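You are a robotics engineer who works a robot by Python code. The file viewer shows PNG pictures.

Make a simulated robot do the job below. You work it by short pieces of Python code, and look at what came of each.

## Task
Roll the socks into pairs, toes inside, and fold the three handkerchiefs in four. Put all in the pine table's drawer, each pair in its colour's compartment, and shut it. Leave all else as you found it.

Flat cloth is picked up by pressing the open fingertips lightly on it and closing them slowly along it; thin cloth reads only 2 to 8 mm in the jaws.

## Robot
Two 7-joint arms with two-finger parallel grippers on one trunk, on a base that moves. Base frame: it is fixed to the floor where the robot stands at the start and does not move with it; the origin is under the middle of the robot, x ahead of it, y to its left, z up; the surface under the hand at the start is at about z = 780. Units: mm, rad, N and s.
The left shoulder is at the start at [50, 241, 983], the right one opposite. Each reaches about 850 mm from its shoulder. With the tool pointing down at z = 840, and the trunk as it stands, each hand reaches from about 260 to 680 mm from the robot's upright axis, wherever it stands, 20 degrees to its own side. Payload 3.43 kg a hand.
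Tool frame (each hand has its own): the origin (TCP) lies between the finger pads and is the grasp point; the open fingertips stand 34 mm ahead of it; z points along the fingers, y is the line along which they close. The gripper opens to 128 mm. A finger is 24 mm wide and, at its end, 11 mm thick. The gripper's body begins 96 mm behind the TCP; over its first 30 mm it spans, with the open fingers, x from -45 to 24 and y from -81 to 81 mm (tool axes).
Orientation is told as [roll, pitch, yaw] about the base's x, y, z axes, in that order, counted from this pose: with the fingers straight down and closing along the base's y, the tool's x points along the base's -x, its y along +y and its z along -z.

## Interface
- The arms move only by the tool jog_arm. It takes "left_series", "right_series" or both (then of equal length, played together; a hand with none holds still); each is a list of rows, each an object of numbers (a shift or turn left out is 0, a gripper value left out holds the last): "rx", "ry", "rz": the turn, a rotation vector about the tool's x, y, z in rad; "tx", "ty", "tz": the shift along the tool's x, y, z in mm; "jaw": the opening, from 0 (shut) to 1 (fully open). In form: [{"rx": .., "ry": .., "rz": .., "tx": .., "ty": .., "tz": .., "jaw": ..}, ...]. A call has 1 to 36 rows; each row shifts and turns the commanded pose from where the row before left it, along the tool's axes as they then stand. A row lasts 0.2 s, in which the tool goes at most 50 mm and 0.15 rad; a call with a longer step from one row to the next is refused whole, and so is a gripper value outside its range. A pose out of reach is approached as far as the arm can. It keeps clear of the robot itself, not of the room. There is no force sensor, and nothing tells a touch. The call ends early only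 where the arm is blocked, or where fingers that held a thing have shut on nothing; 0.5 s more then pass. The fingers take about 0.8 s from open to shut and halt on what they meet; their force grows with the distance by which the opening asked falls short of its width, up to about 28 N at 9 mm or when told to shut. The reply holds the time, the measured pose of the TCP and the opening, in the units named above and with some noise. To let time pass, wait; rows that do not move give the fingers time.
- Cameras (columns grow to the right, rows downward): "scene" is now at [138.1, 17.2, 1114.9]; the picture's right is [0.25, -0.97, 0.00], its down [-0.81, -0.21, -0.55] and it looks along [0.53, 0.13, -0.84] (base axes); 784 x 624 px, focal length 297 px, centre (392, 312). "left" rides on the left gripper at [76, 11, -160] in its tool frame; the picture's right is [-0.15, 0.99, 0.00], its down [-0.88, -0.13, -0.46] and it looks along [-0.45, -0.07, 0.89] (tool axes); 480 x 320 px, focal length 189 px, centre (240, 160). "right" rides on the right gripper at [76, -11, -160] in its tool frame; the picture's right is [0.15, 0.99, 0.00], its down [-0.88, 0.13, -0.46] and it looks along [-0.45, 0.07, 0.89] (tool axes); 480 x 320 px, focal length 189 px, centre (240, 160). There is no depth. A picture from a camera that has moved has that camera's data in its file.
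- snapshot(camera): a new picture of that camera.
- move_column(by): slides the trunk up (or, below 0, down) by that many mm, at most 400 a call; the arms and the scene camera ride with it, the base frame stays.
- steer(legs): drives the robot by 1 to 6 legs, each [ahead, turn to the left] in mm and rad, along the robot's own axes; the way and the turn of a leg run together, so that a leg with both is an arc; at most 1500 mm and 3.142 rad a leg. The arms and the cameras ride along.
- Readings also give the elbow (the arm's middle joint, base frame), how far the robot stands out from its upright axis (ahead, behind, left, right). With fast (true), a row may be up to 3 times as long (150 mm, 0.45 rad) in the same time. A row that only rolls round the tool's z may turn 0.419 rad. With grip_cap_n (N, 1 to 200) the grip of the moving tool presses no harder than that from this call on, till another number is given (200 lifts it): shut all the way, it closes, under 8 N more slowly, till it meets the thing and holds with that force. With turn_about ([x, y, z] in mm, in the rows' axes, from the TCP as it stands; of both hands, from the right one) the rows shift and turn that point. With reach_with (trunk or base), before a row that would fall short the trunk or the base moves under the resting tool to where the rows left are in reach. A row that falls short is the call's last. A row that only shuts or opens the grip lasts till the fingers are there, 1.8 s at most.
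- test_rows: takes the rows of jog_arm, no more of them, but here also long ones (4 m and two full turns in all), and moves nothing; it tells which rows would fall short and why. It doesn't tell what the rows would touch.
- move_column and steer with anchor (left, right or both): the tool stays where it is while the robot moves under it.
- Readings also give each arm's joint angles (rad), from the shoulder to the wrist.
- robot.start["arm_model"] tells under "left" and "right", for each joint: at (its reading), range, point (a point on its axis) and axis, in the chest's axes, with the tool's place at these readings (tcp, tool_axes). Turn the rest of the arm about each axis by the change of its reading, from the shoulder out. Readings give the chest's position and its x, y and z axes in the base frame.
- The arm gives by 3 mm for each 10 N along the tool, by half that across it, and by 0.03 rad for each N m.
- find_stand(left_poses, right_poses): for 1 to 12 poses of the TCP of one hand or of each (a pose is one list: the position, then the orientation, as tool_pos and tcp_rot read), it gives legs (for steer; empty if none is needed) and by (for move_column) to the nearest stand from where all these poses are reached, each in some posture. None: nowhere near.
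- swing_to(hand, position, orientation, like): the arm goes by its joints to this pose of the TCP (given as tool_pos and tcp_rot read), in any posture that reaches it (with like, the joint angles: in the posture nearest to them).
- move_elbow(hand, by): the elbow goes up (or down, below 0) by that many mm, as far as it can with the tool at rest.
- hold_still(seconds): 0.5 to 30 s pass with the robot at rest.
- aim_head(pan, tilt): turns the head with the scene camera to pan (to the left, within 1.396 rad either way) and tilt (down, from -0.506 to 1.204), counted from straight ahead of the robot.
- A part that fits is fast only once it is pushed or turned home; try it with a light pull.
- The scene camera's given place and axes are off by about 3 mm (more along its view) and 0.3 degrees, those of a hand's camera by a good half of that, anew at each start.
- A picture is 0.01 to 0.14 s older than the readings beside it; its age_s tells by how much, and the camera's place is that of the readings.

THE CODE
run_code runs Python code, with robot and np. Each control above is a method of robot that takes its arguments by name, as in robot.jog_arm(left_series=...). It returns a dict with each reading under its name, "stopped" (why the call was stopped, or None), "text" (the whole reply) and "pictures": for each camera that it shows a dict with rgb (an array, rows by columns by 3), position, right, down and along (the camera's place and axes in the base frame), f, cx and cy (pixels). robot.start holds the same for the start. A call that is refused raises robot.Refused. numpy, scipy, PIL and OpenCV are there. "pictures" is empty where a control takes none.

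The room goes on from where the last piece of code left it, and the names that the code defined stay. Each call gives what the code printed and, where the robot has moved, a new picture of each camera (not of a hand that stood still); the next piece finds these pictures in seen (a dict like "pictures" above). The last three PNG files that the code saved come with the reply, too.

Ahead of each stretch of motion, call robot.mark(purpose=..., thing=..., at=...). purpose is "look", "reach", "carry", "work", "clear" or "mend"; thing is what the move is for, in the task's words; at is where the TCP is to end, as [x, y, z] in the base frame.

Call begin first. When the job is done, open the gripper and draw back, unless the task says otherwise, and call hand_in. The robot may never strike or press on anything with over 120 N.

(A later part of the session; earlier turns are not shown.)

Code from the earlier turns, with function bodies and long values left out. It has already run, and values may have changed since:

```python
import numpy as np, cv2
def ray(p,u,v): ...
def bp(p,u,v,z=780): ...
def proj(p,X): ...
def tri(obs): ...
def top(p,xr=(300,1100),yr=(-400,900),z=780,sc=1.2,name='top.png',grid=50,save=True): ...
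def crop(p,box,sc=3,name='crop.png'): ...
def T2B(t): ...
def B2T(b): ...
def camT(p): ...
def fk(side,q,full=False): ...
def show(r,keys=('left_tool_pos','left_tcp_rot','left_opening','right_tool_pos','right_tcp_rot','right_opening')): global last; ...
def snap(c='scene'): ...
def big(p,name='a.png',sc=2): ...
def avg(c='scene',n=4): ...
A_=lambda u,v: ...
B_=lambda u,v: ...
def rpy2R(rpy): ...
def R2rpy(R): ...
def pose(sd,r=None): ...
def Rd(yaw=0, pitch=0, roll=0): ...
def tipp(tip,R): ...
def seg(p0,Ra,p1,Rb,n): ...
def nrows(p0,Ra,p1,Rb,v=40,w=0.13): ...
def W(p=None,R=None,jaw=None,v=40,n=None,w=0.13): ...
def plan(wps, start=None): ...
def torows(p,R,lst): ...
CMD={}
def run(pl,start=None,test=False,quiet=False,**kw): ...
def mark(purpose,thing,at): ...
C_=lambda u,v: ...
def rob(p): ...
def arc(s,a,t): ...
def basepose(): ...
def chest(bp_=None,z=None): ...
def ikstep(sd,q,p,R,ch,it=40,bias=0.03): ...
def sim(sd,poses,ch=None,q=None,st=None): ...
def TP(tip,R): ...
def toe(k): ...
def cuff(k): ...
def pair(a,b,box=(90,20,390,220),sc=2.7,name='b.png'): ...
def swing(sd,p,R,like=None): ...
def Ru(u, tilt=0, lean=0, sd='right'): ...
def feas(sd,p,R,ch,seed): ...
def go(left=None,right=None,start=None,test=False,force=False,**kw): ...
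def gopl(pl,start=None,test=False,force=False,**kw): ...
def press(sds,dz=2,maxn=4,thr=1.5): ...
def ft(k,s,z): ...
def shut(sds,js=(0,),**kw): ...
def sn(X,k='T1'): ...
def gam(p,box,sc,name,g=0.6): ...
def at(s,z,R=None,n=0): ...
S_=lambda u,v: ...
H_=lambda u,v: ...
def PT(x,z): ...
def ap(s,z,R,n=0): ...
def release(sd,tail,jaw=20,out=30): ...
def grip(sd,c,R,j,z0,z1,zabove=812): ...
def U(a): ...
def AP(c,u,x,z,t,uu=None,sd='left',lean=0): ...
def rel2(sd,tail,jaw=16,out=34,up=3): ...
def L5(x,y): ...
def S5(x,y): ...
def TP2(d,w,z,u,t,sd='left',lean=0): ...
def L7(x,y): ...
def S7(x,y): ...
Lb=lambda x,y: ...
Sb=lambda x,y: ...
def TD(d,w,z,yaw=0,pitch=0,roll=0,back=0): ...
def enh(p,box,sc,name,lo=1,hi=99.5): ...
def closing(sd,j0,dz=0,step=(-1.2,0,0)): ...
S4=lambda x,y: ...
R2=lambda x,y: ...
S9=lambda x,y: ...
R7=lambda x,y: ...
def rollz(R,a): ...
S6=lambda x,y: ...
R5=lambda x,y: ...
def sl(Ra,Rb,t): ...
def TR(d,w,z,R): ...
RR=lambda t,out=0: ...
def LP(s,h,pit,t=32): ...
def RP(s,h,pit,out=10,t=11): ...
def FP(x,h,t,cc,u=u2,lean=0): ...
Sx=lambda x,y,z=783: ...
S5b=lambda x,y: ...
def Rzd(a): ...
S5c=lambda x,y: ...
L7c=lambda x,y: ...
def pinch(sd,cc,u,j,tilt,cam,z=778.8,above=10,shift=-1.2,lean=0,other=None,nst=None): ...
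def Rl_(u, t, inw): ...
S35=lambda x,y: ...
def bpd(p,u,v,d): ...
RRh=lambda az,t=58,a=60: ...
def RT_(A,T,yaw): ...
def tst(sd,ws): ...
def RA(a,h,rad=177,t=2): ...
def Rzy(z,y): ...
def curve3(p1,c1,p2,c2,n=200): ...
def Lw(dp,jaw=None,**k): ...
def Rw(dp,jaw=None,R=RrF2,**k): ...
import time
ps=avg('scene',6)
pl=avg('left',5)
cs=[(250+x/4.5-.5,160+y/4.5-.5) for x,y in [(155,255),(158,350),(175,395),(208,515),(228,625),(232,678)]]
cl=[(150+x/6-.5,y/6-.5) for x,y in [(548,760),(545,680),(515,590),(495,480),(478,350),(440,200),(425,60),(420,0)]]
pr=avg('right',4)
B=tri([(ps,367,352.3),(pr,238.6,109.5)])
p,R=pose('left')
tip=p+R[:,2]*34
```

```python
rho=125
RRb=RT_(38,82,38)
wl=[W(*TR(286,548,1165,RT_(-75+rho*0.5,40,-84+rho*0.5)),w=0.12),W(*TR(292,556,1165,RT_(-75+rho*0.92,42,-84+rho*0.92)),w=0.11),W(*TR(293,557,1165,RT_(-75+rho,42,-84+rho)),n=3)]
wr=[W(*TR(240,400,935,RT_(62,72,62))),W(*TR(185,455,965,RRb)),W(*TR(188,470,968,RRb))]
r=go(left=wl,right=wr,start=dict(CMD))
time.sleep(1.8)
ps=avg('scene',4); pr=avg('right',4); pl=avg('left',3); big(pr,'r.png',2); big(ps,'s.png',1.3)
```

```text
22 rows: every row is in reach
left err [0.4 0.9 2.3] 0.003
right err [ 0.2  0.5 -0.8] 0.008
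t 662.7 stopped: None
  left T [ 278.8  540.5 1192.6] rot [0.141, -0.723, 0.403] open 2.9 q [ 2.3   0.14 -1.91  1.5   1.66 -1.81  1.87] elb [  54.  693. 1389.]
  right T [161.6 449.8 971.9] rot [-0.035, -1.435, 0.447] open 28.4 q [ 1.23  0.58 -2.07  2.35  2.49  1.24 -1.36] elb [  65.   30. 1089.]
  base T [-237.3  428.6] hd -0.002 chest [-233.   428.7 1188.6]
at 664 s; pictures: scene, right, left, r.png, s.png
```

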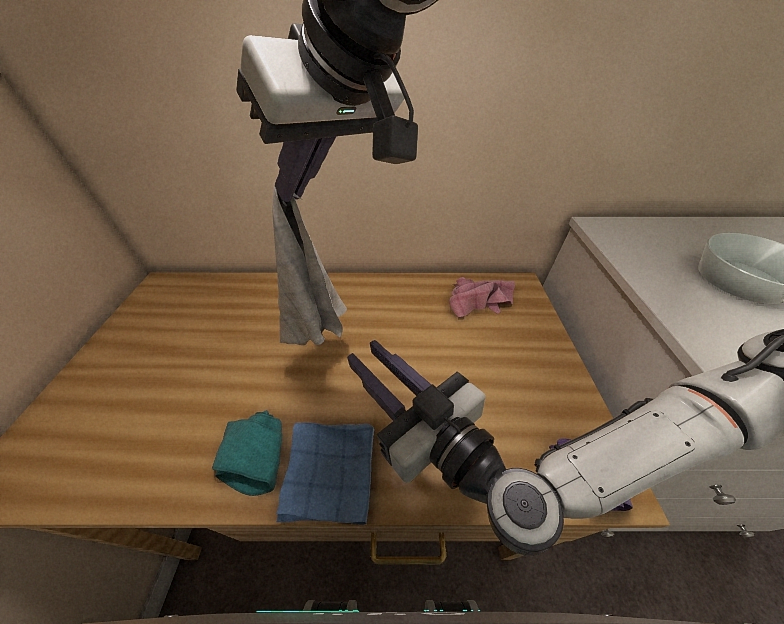

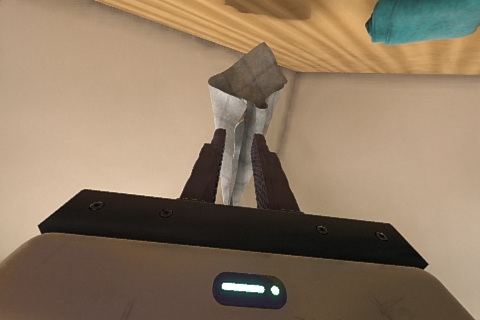

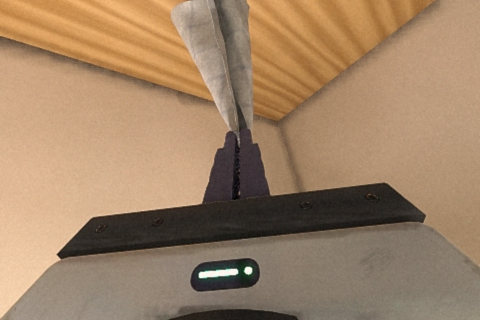

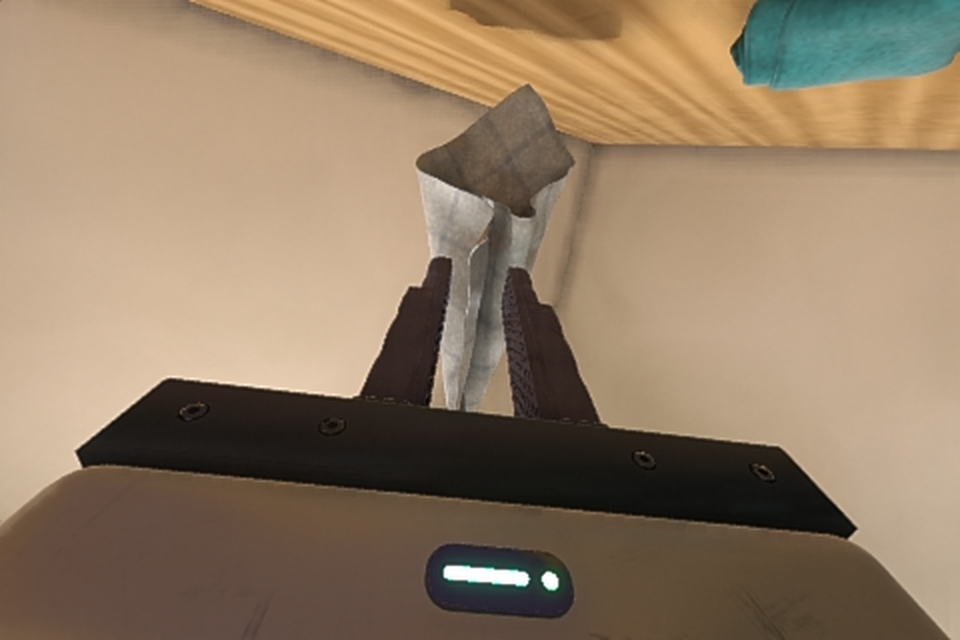

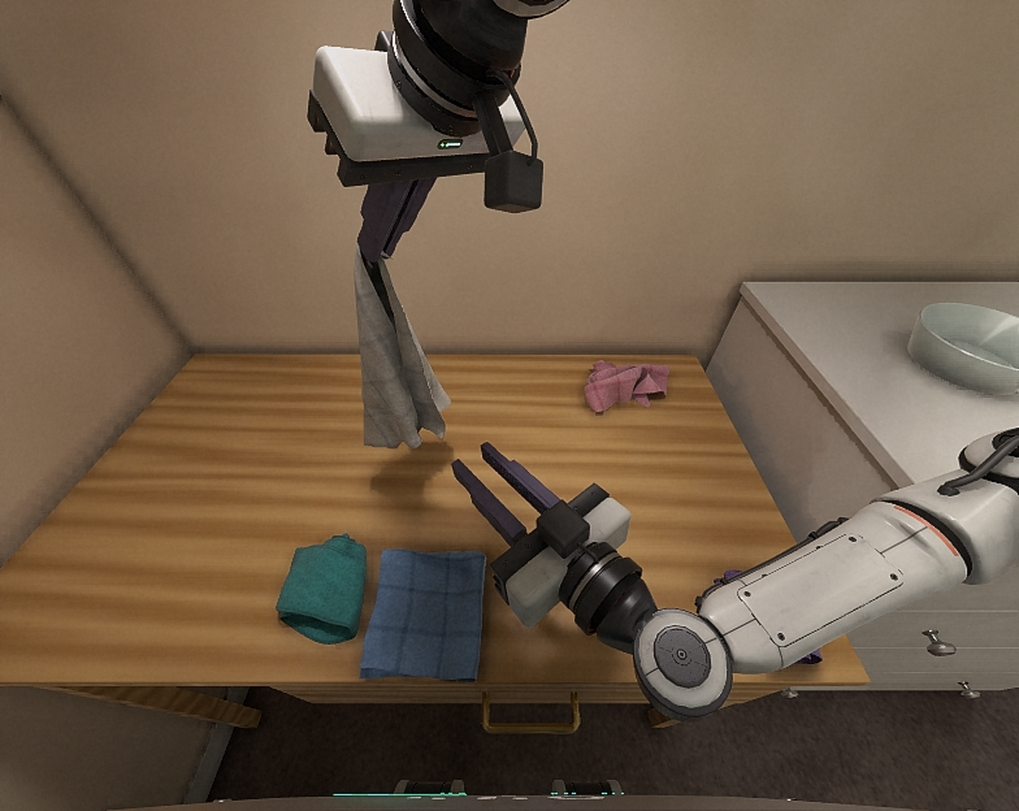

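```python
enh(ps,(270,260,360,360),9,'s.png'); enh(pr,(200,60,300,170),8,'r.png')
```

```text
at 664 s; pictures: s.png, r.png
```

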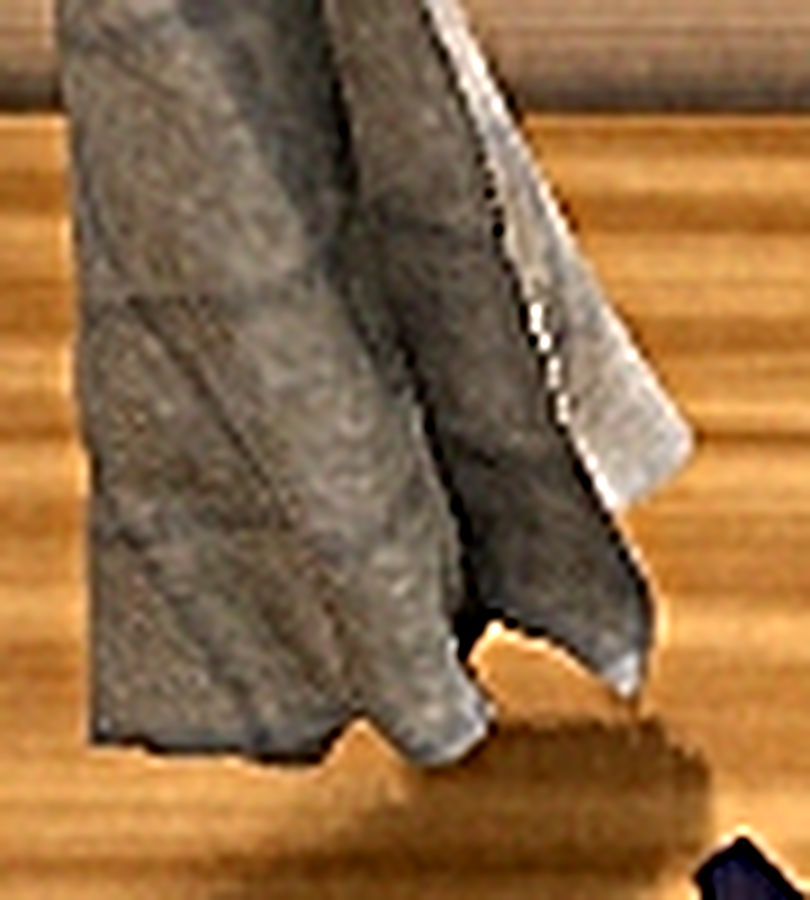

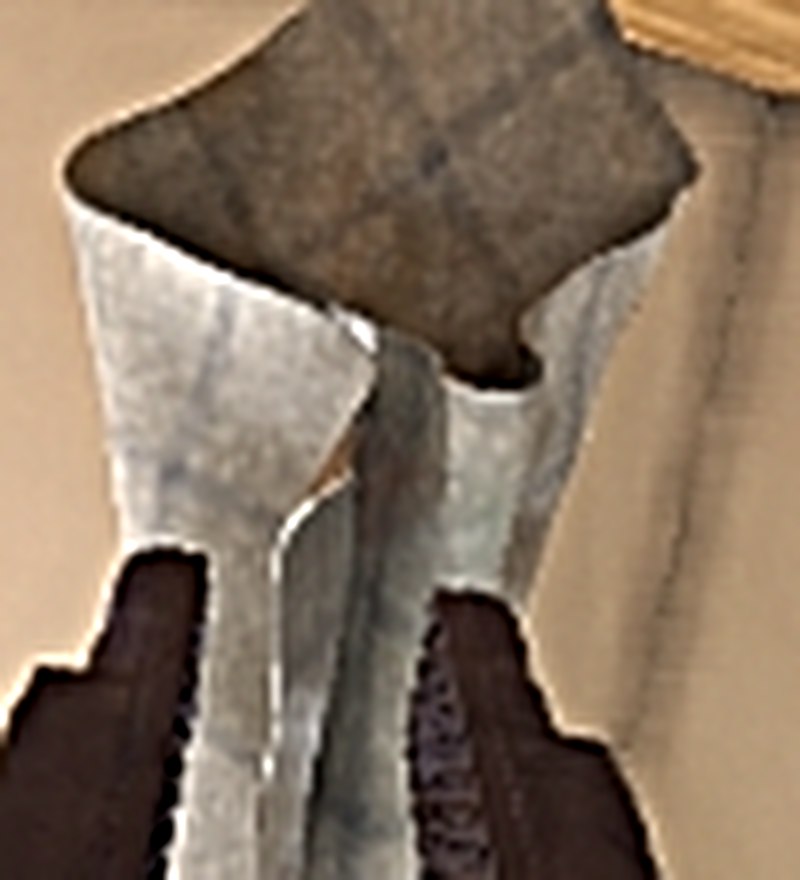

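```python
K=tri([(ps,339.5,337.3),(pr,243.5,118.9)]); print(K)
K2=tri([(ps,270+440/9-.5,260+765/9-.5),(pr,200+495/8-.5,60+392/8-.5)]); print(K2)
K3=tri([(ps,270+655/9-.5,260+615/9-.5),(pr,200+280/8-.5,60+535/8-.5)]); print(K3)
K4=tri([(ps,270+490/9-.5,260+622/9-.5),(pr,200+375/8-.5,60+355/8-.5)]); print(K4)
p,R=pose('right'); tip=p+R[:,2]*34
for k in (K,K2,K3,K4): print(((k[0]-tip)@R).round(1))
```

```text
(array([234.1702258 , 513.61981977, 950.35434304]), [array([ 0.5, -0.4]), array([ 0.7, -0.1])])
(array([235.13694871, 550.07372189, 933.34024074]), [array([ 1.6, -1.7]), array([ 2.6, -0.5])])
(array([244.30560341, 508.28110953, 963.03916501]), [array([ 0.7, -0.5]), array([ 1. , -0.2])])
(array([270.22034601, 547.74835426, 931.8868109 ]), [array([ 0.7, -0.6]), array([ 1. , -0.2])])
[ 8.3  5.2 64.5]
[21.8 33.3 89.9]
[-4.9 -5.3 67.4]
[ 19.9   9.7 116. ]
at 664 s; pictures: none, as the robot has not moved
```

```python
RRc=RT_(38,92,38); ax=RRc[:,2]
tg=K[0]+np.array([0,0,11.5])-RRc[:,1]*4+ax*25+np.array([-0.2,-0.5,0.8])
print(tg)
mark('reach','white handkerchief',tipp(tg,RRc))
r=go(right=[W(*TR(*(tg-ax*48),RRc),jaw=27,v=20),W(*TR(*(tg-ax*3),RRc),v=12),W(*TR(*(tg-ax*1.5),RRc),jaw=14,n=1),W(*TR(*tg,RRc),jaw=0,n=1),W(*TR(*tg,RRc),jaw=0,n=1)],start=dict(CMD))
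pr=avg('right',3); ps=avg('scene',3); enh(ps,(270,260,370,360),8,'s.png'); enh(pr,(190,60,300,180),7,'r.png')
```

```text
[256.12113967 525.34993753 963.52683046]
10 rows: every row is in reach
right err [ 0.1  1.2 -0.1] 0.006
t 665.8 stopped: None
  left T [ 278.6  540.3 1192.7] rot [0.141, -0.724, 0.403] open 2.9 q [ 2.3   0.14 -1.91  1.5   1.66 -1.81  1.87] elb [  54.  693. 1389.]
  right T [229.5 505.6 962.2] rot [3.075, -1.532, -2.665] open 1.9 q [ 1.16  0.4  -2.    1.97  2.32  1.14 -1.17] elb [  81.   83. 1065.]
  base T [-237.3  428.6] hd -0.002 chest [-233.   428.6 1188.8]
at 666 s; pictures: scene, right, s.png, r.png
```

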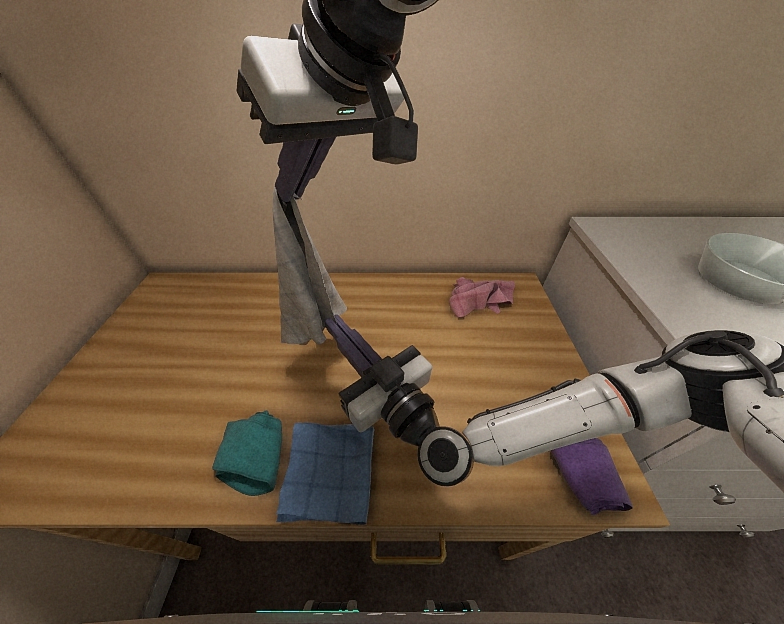

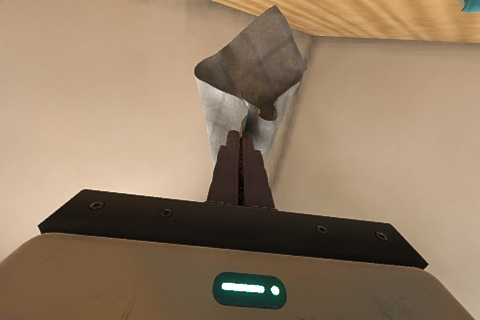

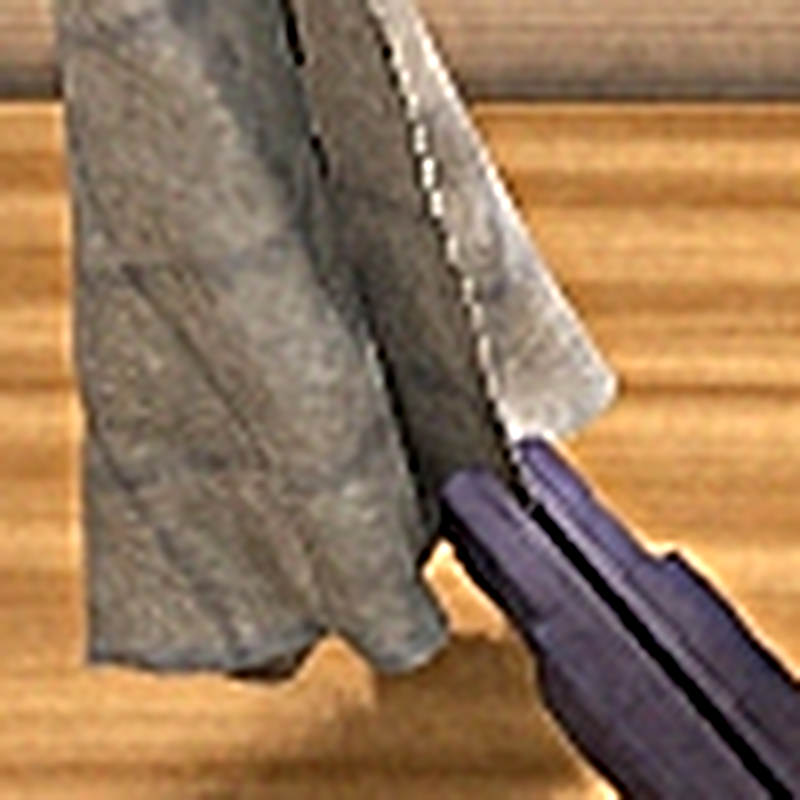

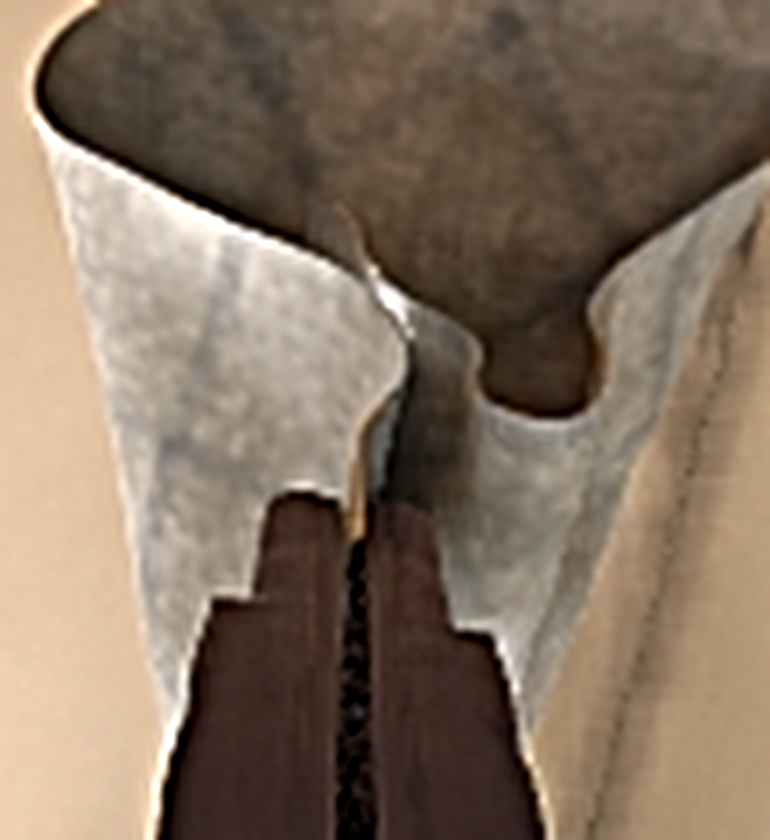

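```python
L0=np.array([293,557,1165.]); L1=np.array([190,534,1085.]); v0=tg-L0; v1=np.array([0,-210,0.])
def rel(f,n=None):
    a=v0/np.linalg.norm(v0); b=v1/np.linalg.norm(v1); om=np.arccos(a@b); return (np.sin((1-f)*om)*a+np.sin(f*om)*b)/np.sin(om)*(n or 207)
RLs=RT_(-65,20,62); RRs=RT_(80,22,95)
fs=[0.3,0.55,0.8,1]
RRk=[RT_(66,74,66),RT_(82,60,84),RT_(82,40,90),RRs]
wl=[W(*TR(*(L0+(L1-L0)*f),sl(CMD['left'][1],RLs,f)),v=30) for f in fs]
wr=[W(*TR(*(L0+(L1-L0)*f+rel(f,210 if f==1 else 205)),R),v=30) for f,R in zip(fs,RRk)]
sim('left',[(w['p'],w['R']) for w in wl]); sim('right',[(w['p'],w['R']) for w in wr])
r=go(left=wl,right=wr,start=dict(CMD),test=True)
```

```text
[ 251.  540. 1171.] q [ 2.26  0.31 -1.82  1.61  1.79 -1.72  2.02] bad 0.0 elb [  53.  745. 1377.]
   [ 228.  541. 1154.] q [ 2.22  0.48 -1.75  1.73  1.88 -1.61  2.12] bad 0.0 elb [  47.  794. 1357.]
   [ 204.  543. 1134.] q [ 2.15  0.66 -1.7   1.86  1.94 -1.47  2.21] bad 0.0 elb [  34.  845. 1326.]
   [ 185.  545. 1117.] q [ 2.07  0.82 -1.66  1.97  1.98 -1.34  2.25] bad 0.0 elb [  17.  883. 1295.]
   [218. 408. 982.] q [ 1.39  0.96 -1.86  2.09  2.06  0.06 -0.8 ] bad 0.0 elb [   6.  -56. 1148.]
   [ 210.  351. 1018.] q [ 1.33  1.06 -1.45  1.97  2.18 -0.7  -0.94] bad 0.1 elb [ -20.  -74. 1151.]
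   [ 197.  320. 1071.] q [ 1.68  1.02 -1.49  1.99  2.01 -1.08 -0.65] bad 0.0 elb [  -5.  -66. 1209.]
   [ 188.  311. 1117.] q [ 1.89  0.83 -1.49  1.9   1.99 -1.43 -0.54] bad 0.0 elb [  28.  -29. 1262.]
14 rows: every row is in reach
at 666 s; pictures: scene
```

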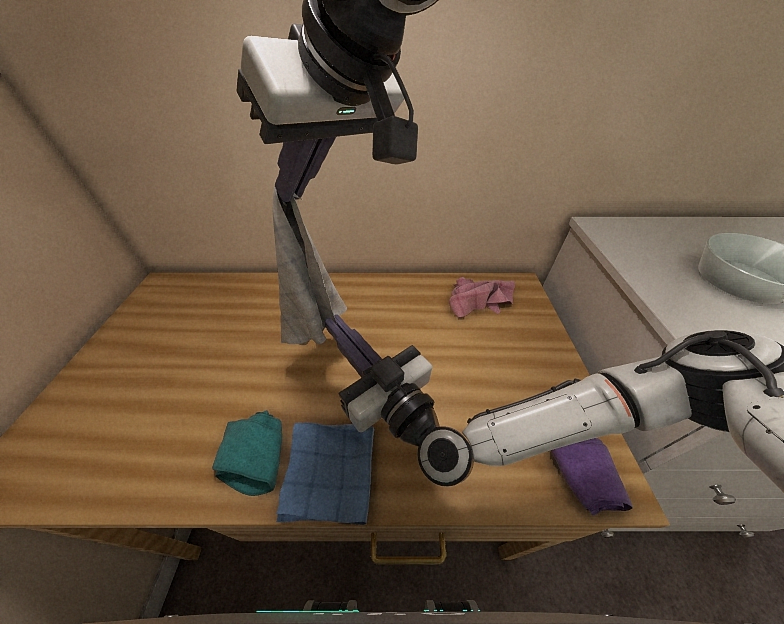

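```python
for w in wl: w['n']=4
mark('work','white handkerchief',(188,311,1117))
r=go(left=wl,right=wr,start=dict(CMD))
time.sleep(1.0)
ps=avg('scene',3); big(ps,'s.png',1.4)
```

```text
17 rows: every row is in reach
left err [ 0.5 -0.1  3.2] 0.002
right err [ 0.3  0.7 -0.4] 0.006
t 670.2 stopped: None
  left T [ 185.6  544.5 1120.1] rot [-0.283, 0.206, 0.798] open 2.7 q [ 2.11  0.82 -1.7   1.97  2.   -1.32  2.24] elb [  13.  881. 1303.]
  right T [ 188.1  312.2 1116.1] rot [-0.108, -0.37, 1.428] open 1.9 q [ 1.88  0.83 -1.47  1.9   1.98 -1.44 -0.54] elb [  29.  -28. 1259.]
  base T [-237.3  428.6] hd -0.002 chest [-233.   428.4 1189.2]
at 671 s; pictures: scene, right, left, s.png
```

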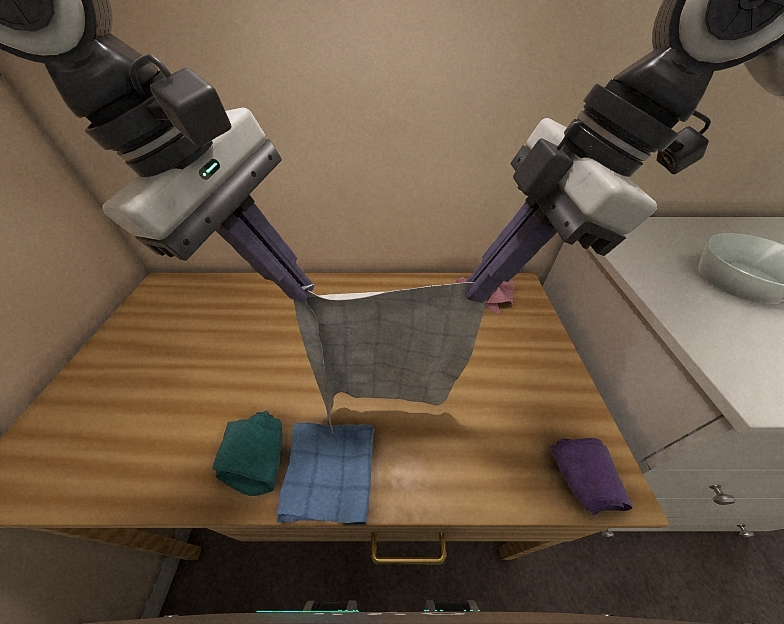

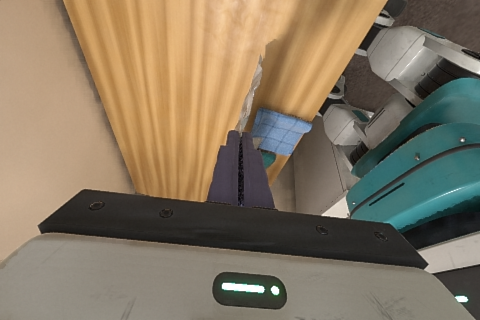

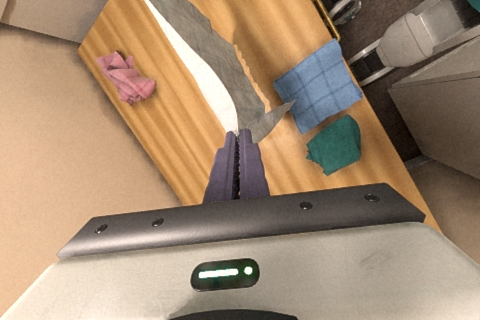

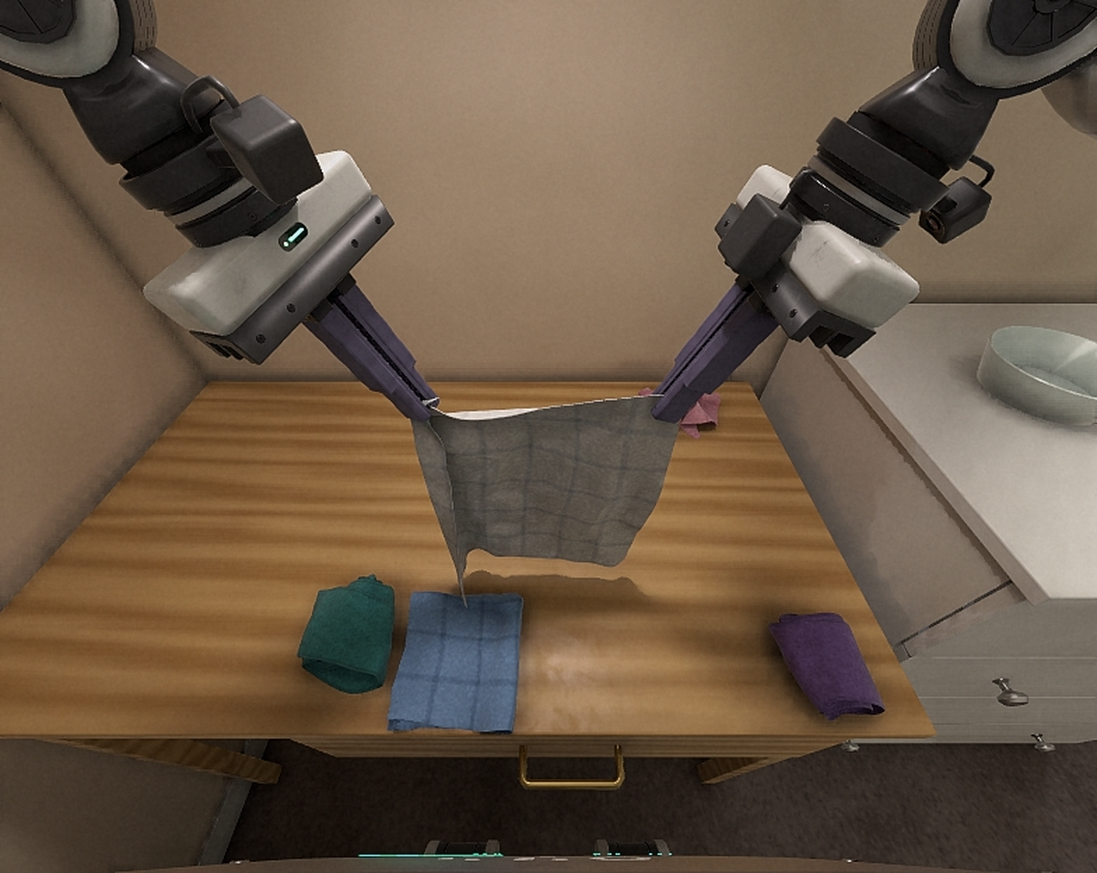

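```python
ps=avg('scene',6); pl=avg('left',5)
enh(ps,(270,260,400,440),5.5,'s.png'); enh(pl,(190,50,320,170),7,'l.png')
print(tri([(ps,332.5,432),(pl,296,99.5)]))
```

```text
(array([124.94608769, 526.89042726, 830.63170271]), [array([ 1. , -0.5]), array([0.7, 0.4])])
at 671 s; pictures: s.png, l.png
```

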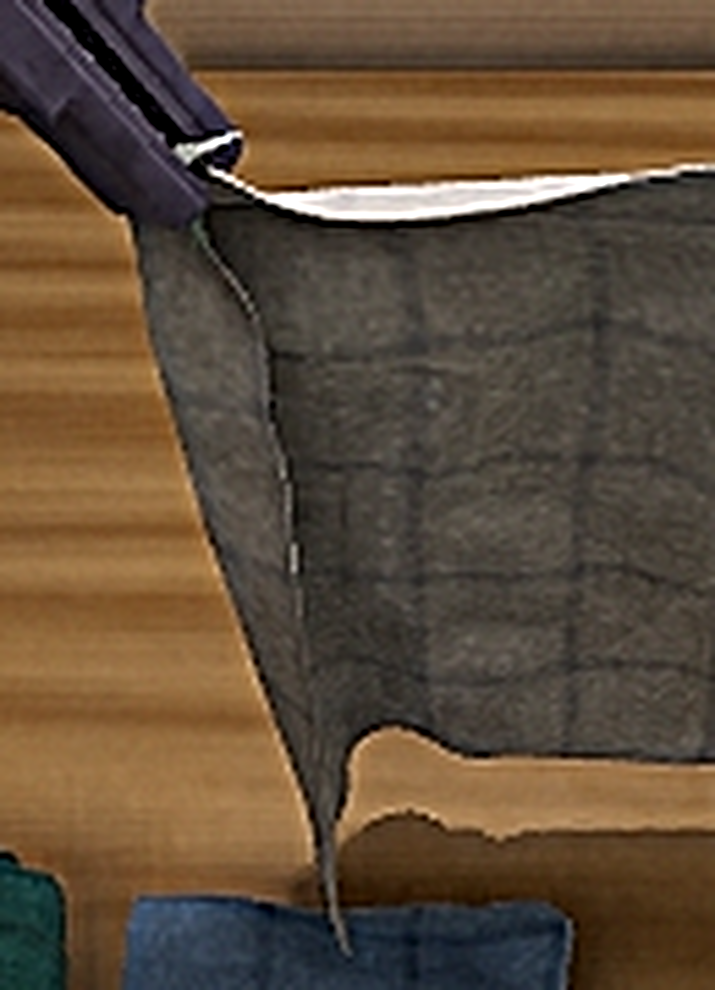

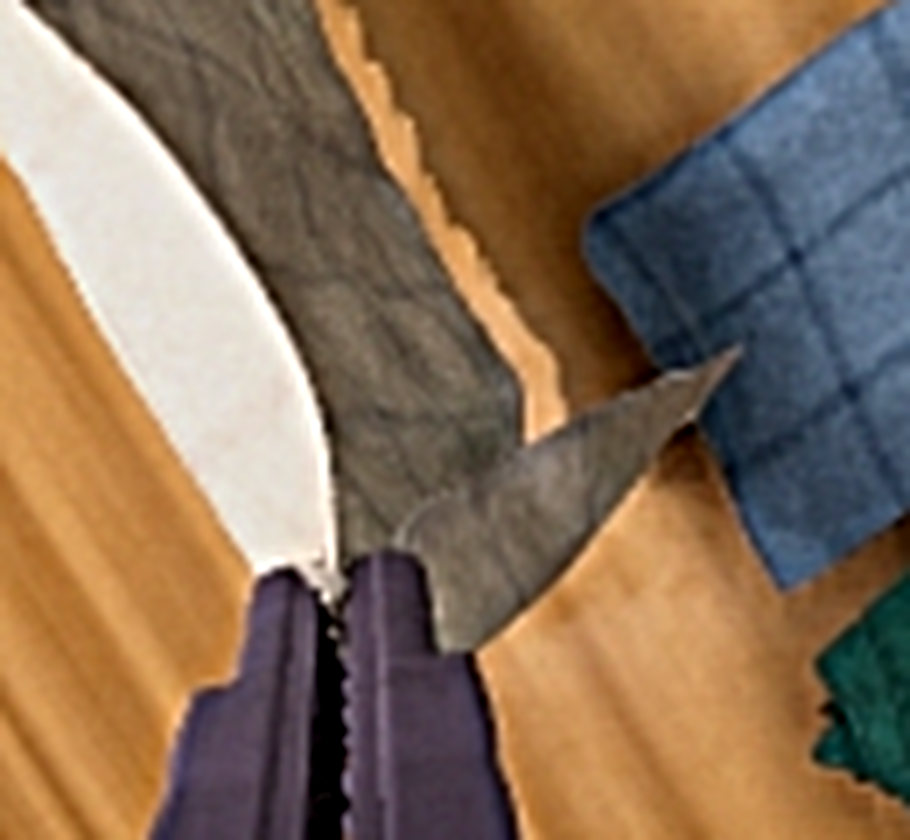

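```python
RLs=RT_(-85,50,74)
wl=[W(*TR(160,538,1088,RLs),v=15)]; wr=[W(*TR(160,323,1088,RRs),v=15)]
sim('left',[(w['p'],w['R']) for w in wl])
r=go(left=wl,right=wr,start=dict(CMD))
time.sleep(1.0)
ps=avg('scene',3); enh(ps,(250,250,520,470),3.6,'s.png')
```

```text
[ 158.  564. 1110.] q [ 1.82  1.24 -1.61  2.09  2.3  -1.01  2.02] bad 0.0 elb [ -67.  956. 1218.]
5 rows: every row is in reach
left err [-0.3 -0.5  3.1] 0.003
right err [ 0.1  1.1 -0.3] 0.007
t 672.8 stopped: None
  left T [ 157.5  563.4 1113. ] rot [-0.405, 0.799, 0.864] open 2.7 q [ 1.84  1.24 -1.62  2.09  2.3  -1.01  2.03] elb [ -66.  957. 1220.]
  right T [ 157.9  311.5 1119.2] rot [-0.11, -0.372, 1.428] open 1.9 q [ 1.89  0.87 -1.44  2.01  2.   -1.43 -0.47] elb [  18.  -38. 1259.]
  base T [-237.3  428.6] hd -0.002 chest [-233.1  428.6 1189.2]
at 674 s; pictures: scene, right, left, s.png
```

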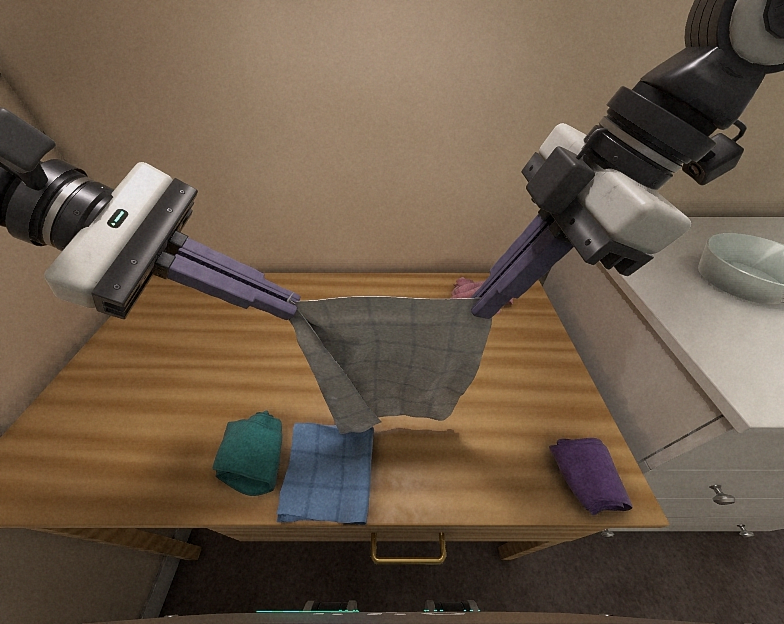

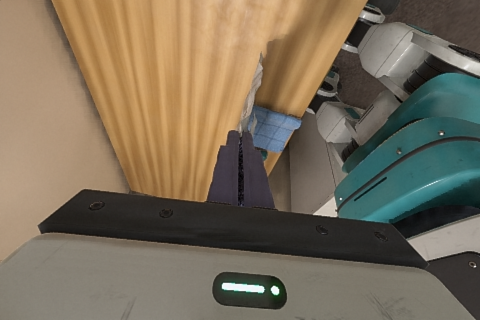

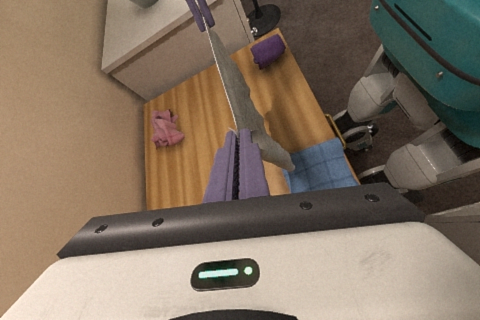

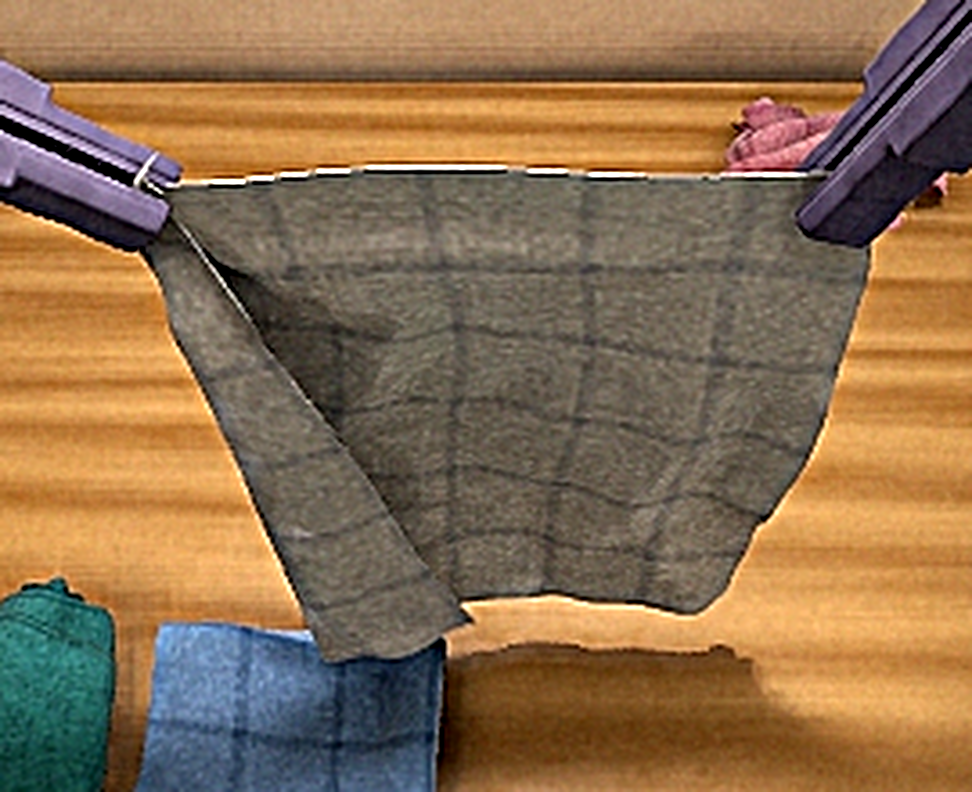

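```python
RLs=RT_(0,6,40)
wl=[W(*TR(150,585,1088,RLs),v=15,w=0.11)]; wr=[W(*TR(150,374,1088,RRs),v=15)]
mark('mend','white handkerchief',(146,585,1122))
r=go(left=wl,right=wr,start=dict(CMD))
time.sleep(1.0)
ps=avg('scene',3); pl=avg('left',3); enh(ps,(200,250,470,470),3.6,'s.png'); big(pl,'l.png',2)
```

```text
10 rows: every row is in reach
left err [ 0.3 -0.2  3.6] 0.004
right err [ 1.1 -0.1 -0.6] 0.007
t 676.3 stopped: None
  left T [ 146.7  584.8 1125.4] rot [-0.066, -0.078, 0.447] open 2.7 q [ 2.16  0.75 -1.67  2.02  2.   -1.64  1.97] elb [  20.  865. 1322.]
  right T [ 148.9  361.4 1118.9] rot [-0.11, -0.372, 1.428] open 1.9 q [ 1.92  0.73 -1.46  2.01  1.98 -1.38 -0.34] elb [  44.   -6. 1273.]
  base T [-237.3  428.6] hd -0.002 chest [-233.   428.3 1188.8]
at 677 s; pictures: scene, right, left, s.png, l.png
```

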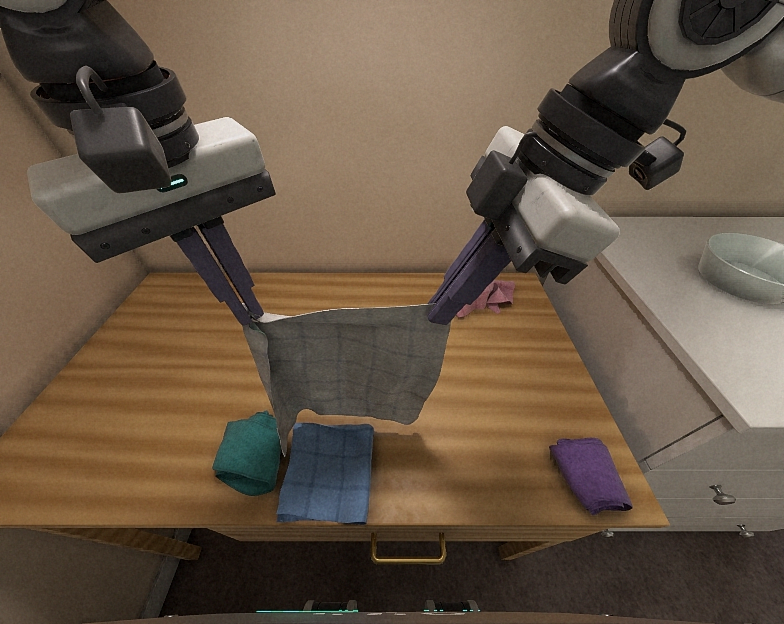

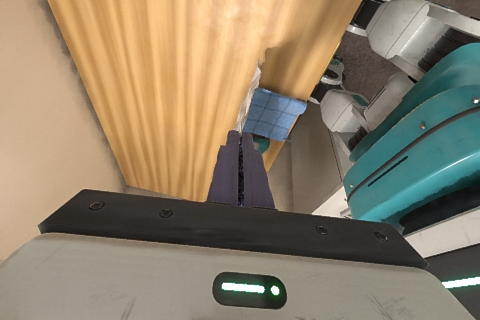

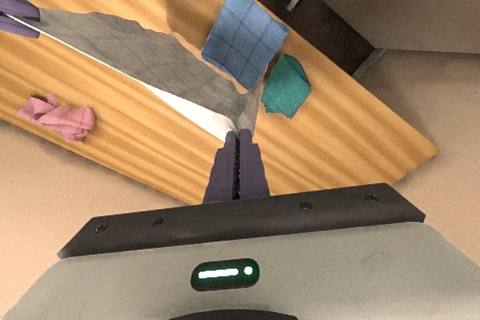

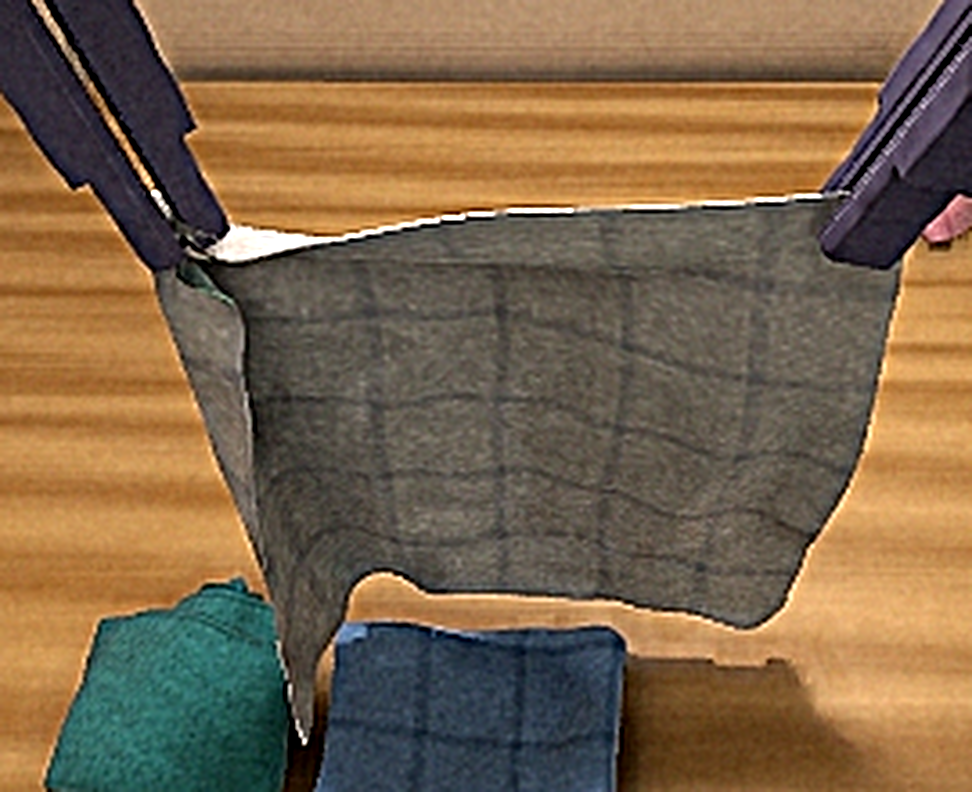

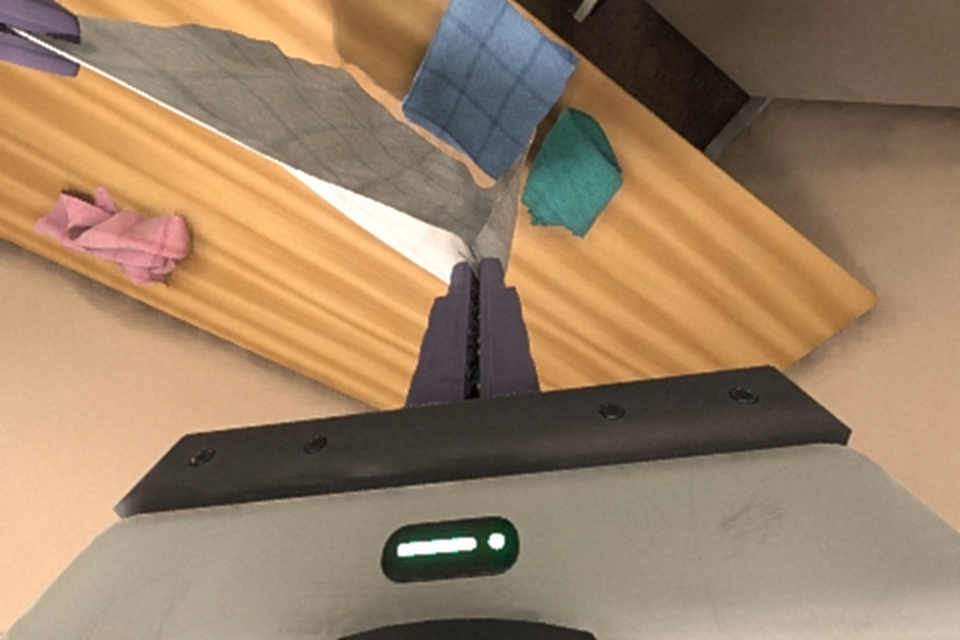

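```python
path=[(178,592,1072),(205,590,1040),(235,568,1016),(275,545,985)]
RL2=RT_(0,14,40); RR2=RT_(60,24,100)
fs=[0.2,0.4,0.7,1]
wl=[W(*TR(d,w,z,sl(RLs,RL2,f)),v=16) for (d,w,z),f in zip(path,fs)]
wr=[W(*TR(d,w-212,z,sl(RRs,RR2,f)),v=16) for (d,w,z),f in zip(path,fs)]
mark('work','white handkerchief',(265,545,1018))
r=go(left=wl,right=wr,start=dict(CMD))
ps=avg('scene',3); pl=avg('left',3); enh(ps,(240,240,510,460),3.6,'s.png'); big(pl,'l.png',2)
```

```text
13 rows: every row is in reach
left err [-0.2  0.   2.5] 0.004
right err [ 1.2  0.7 -0.7] 0.006
t 680.0 stopped: None
  left T [ 266.6  545.  1020.5] rot [-0.155, -0.185, 0.457] open 2.7 q [ 1.93  0.55 -1.83  1.77  1.63 -1.36  1.91] elb [  78.  813. 1281.]
  right T [ 269.3  321.7 1015.4] rot [-0.283, -0.321, 1.538] open 1.9 q [ 1.69  0.75 -1.59  1.8   1.67 -1.18 -0.71] elb [  53.  -12. 1217.]
  base T [-237.3  428.6] hd -0.002 chest [-233.1  428.7 1189.1]
at 680 s; pictures: scene, right, left, s.png, l.png
```

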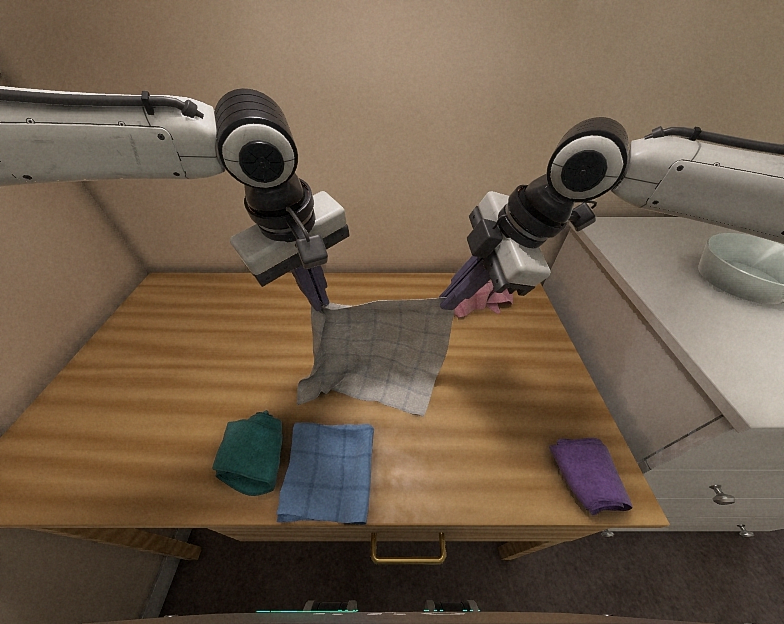

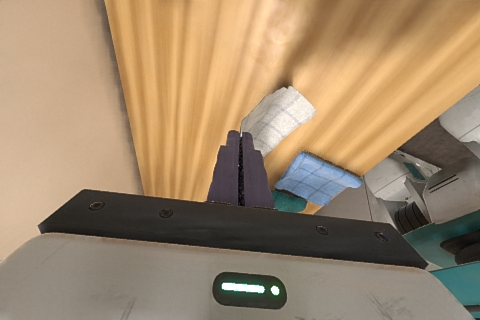

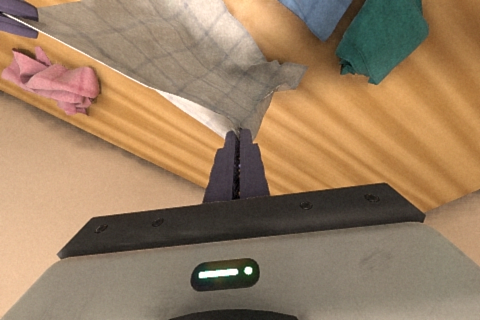

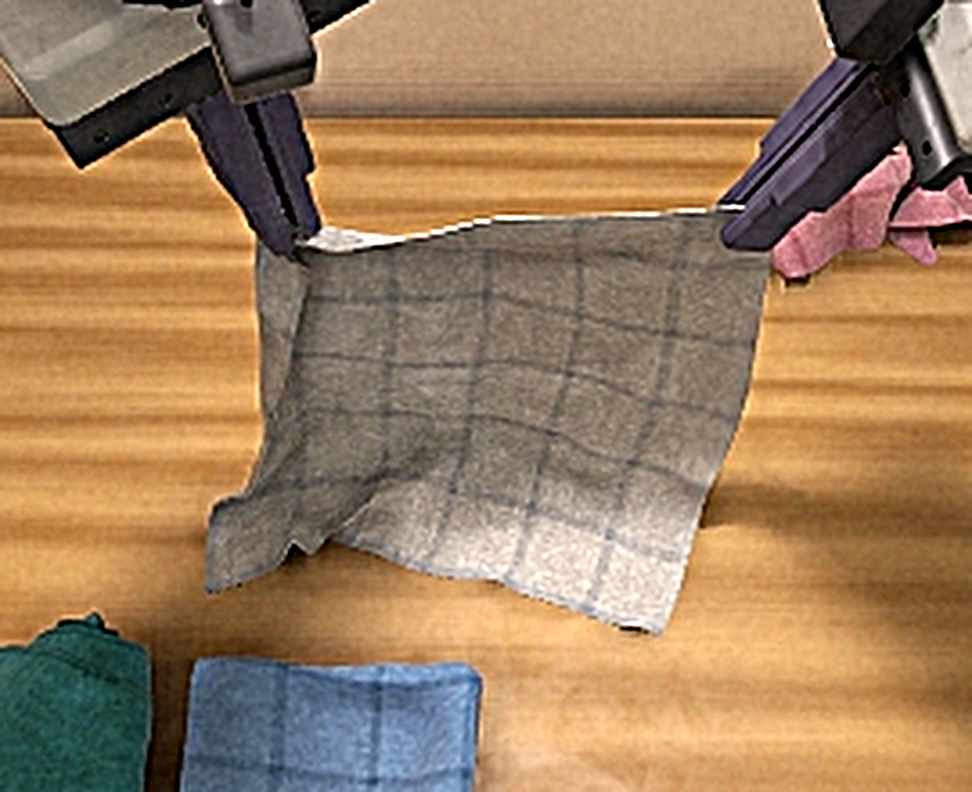

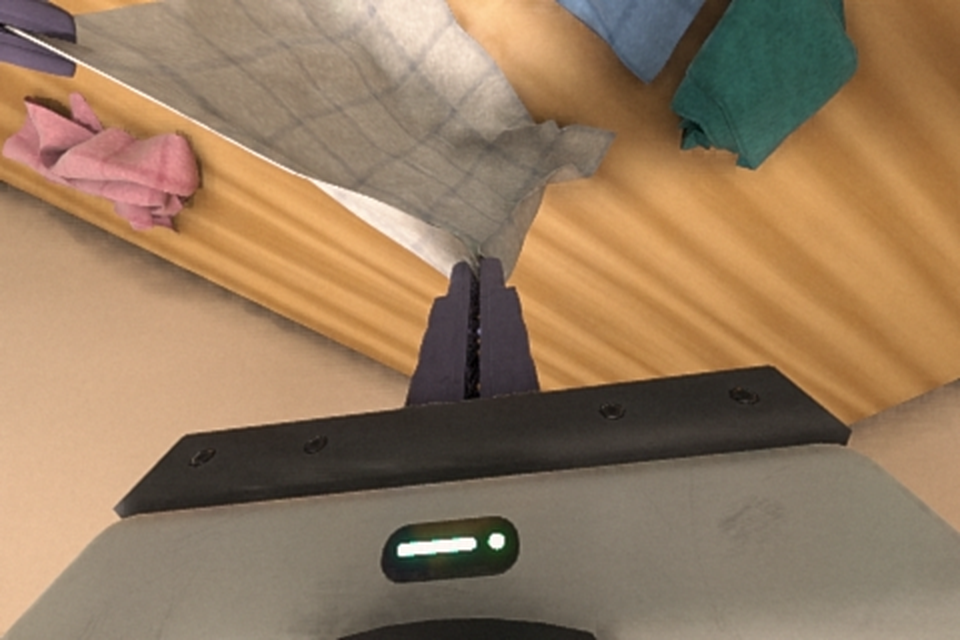

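```python
RL3=RT_(-15,30,40); RR3=RT_(35,32,108)
pl_=[(335,538,925),(400,534,868),(440,534,838)]; pr_=[(348,326,930),(424,323,870),(468,323,838)]
fs=[0.4,0.8,1]
wl=[W(*TR(*p,sl(RL2,RL3,f)),v=22) for p,f in zip(pl_,fs)]
wr=[W(*TR(*p,sl(RR2,RR3,f)),v=22) for p,f in zip(pr_,fs)]
r=go(left=wl,right=wr,start=dict(CMD))
ps=avg('scene',5); pl=avg('left',3); top(ps,(130,560),(220,660),782,2.3,'s.png'); big(pl,'l.png',2)
```

```text
13 rows: every row is in reach
left err [-0.   0.6  2.7] 0.004
right err [ 1.3  2.2 -0.3] 0.01
t 683.9 stopped: None
  left T [423.6 539.  870.1] rot [-0.438, -0.291, 0.508] open 2.7 q [ 1.54  0.4  -1.91  1.27  1.26 -0.83  1.77] elb [ 111.  772. 1174.]
  right T [454.5 314.8 866.5] rot [-0.538, -0.157, 1.681] open 1.9 q [ 1.39  0.39 -1.66  1.01  1.5  -0.79 -1.26] elb [ 105.   87. 1134.]
  base T [-237.3  428.6] hd -0.002 chest [-233.1  428.6 1188.7]
at 684 s; pictures: scene, right, left, s.png, l.png
```

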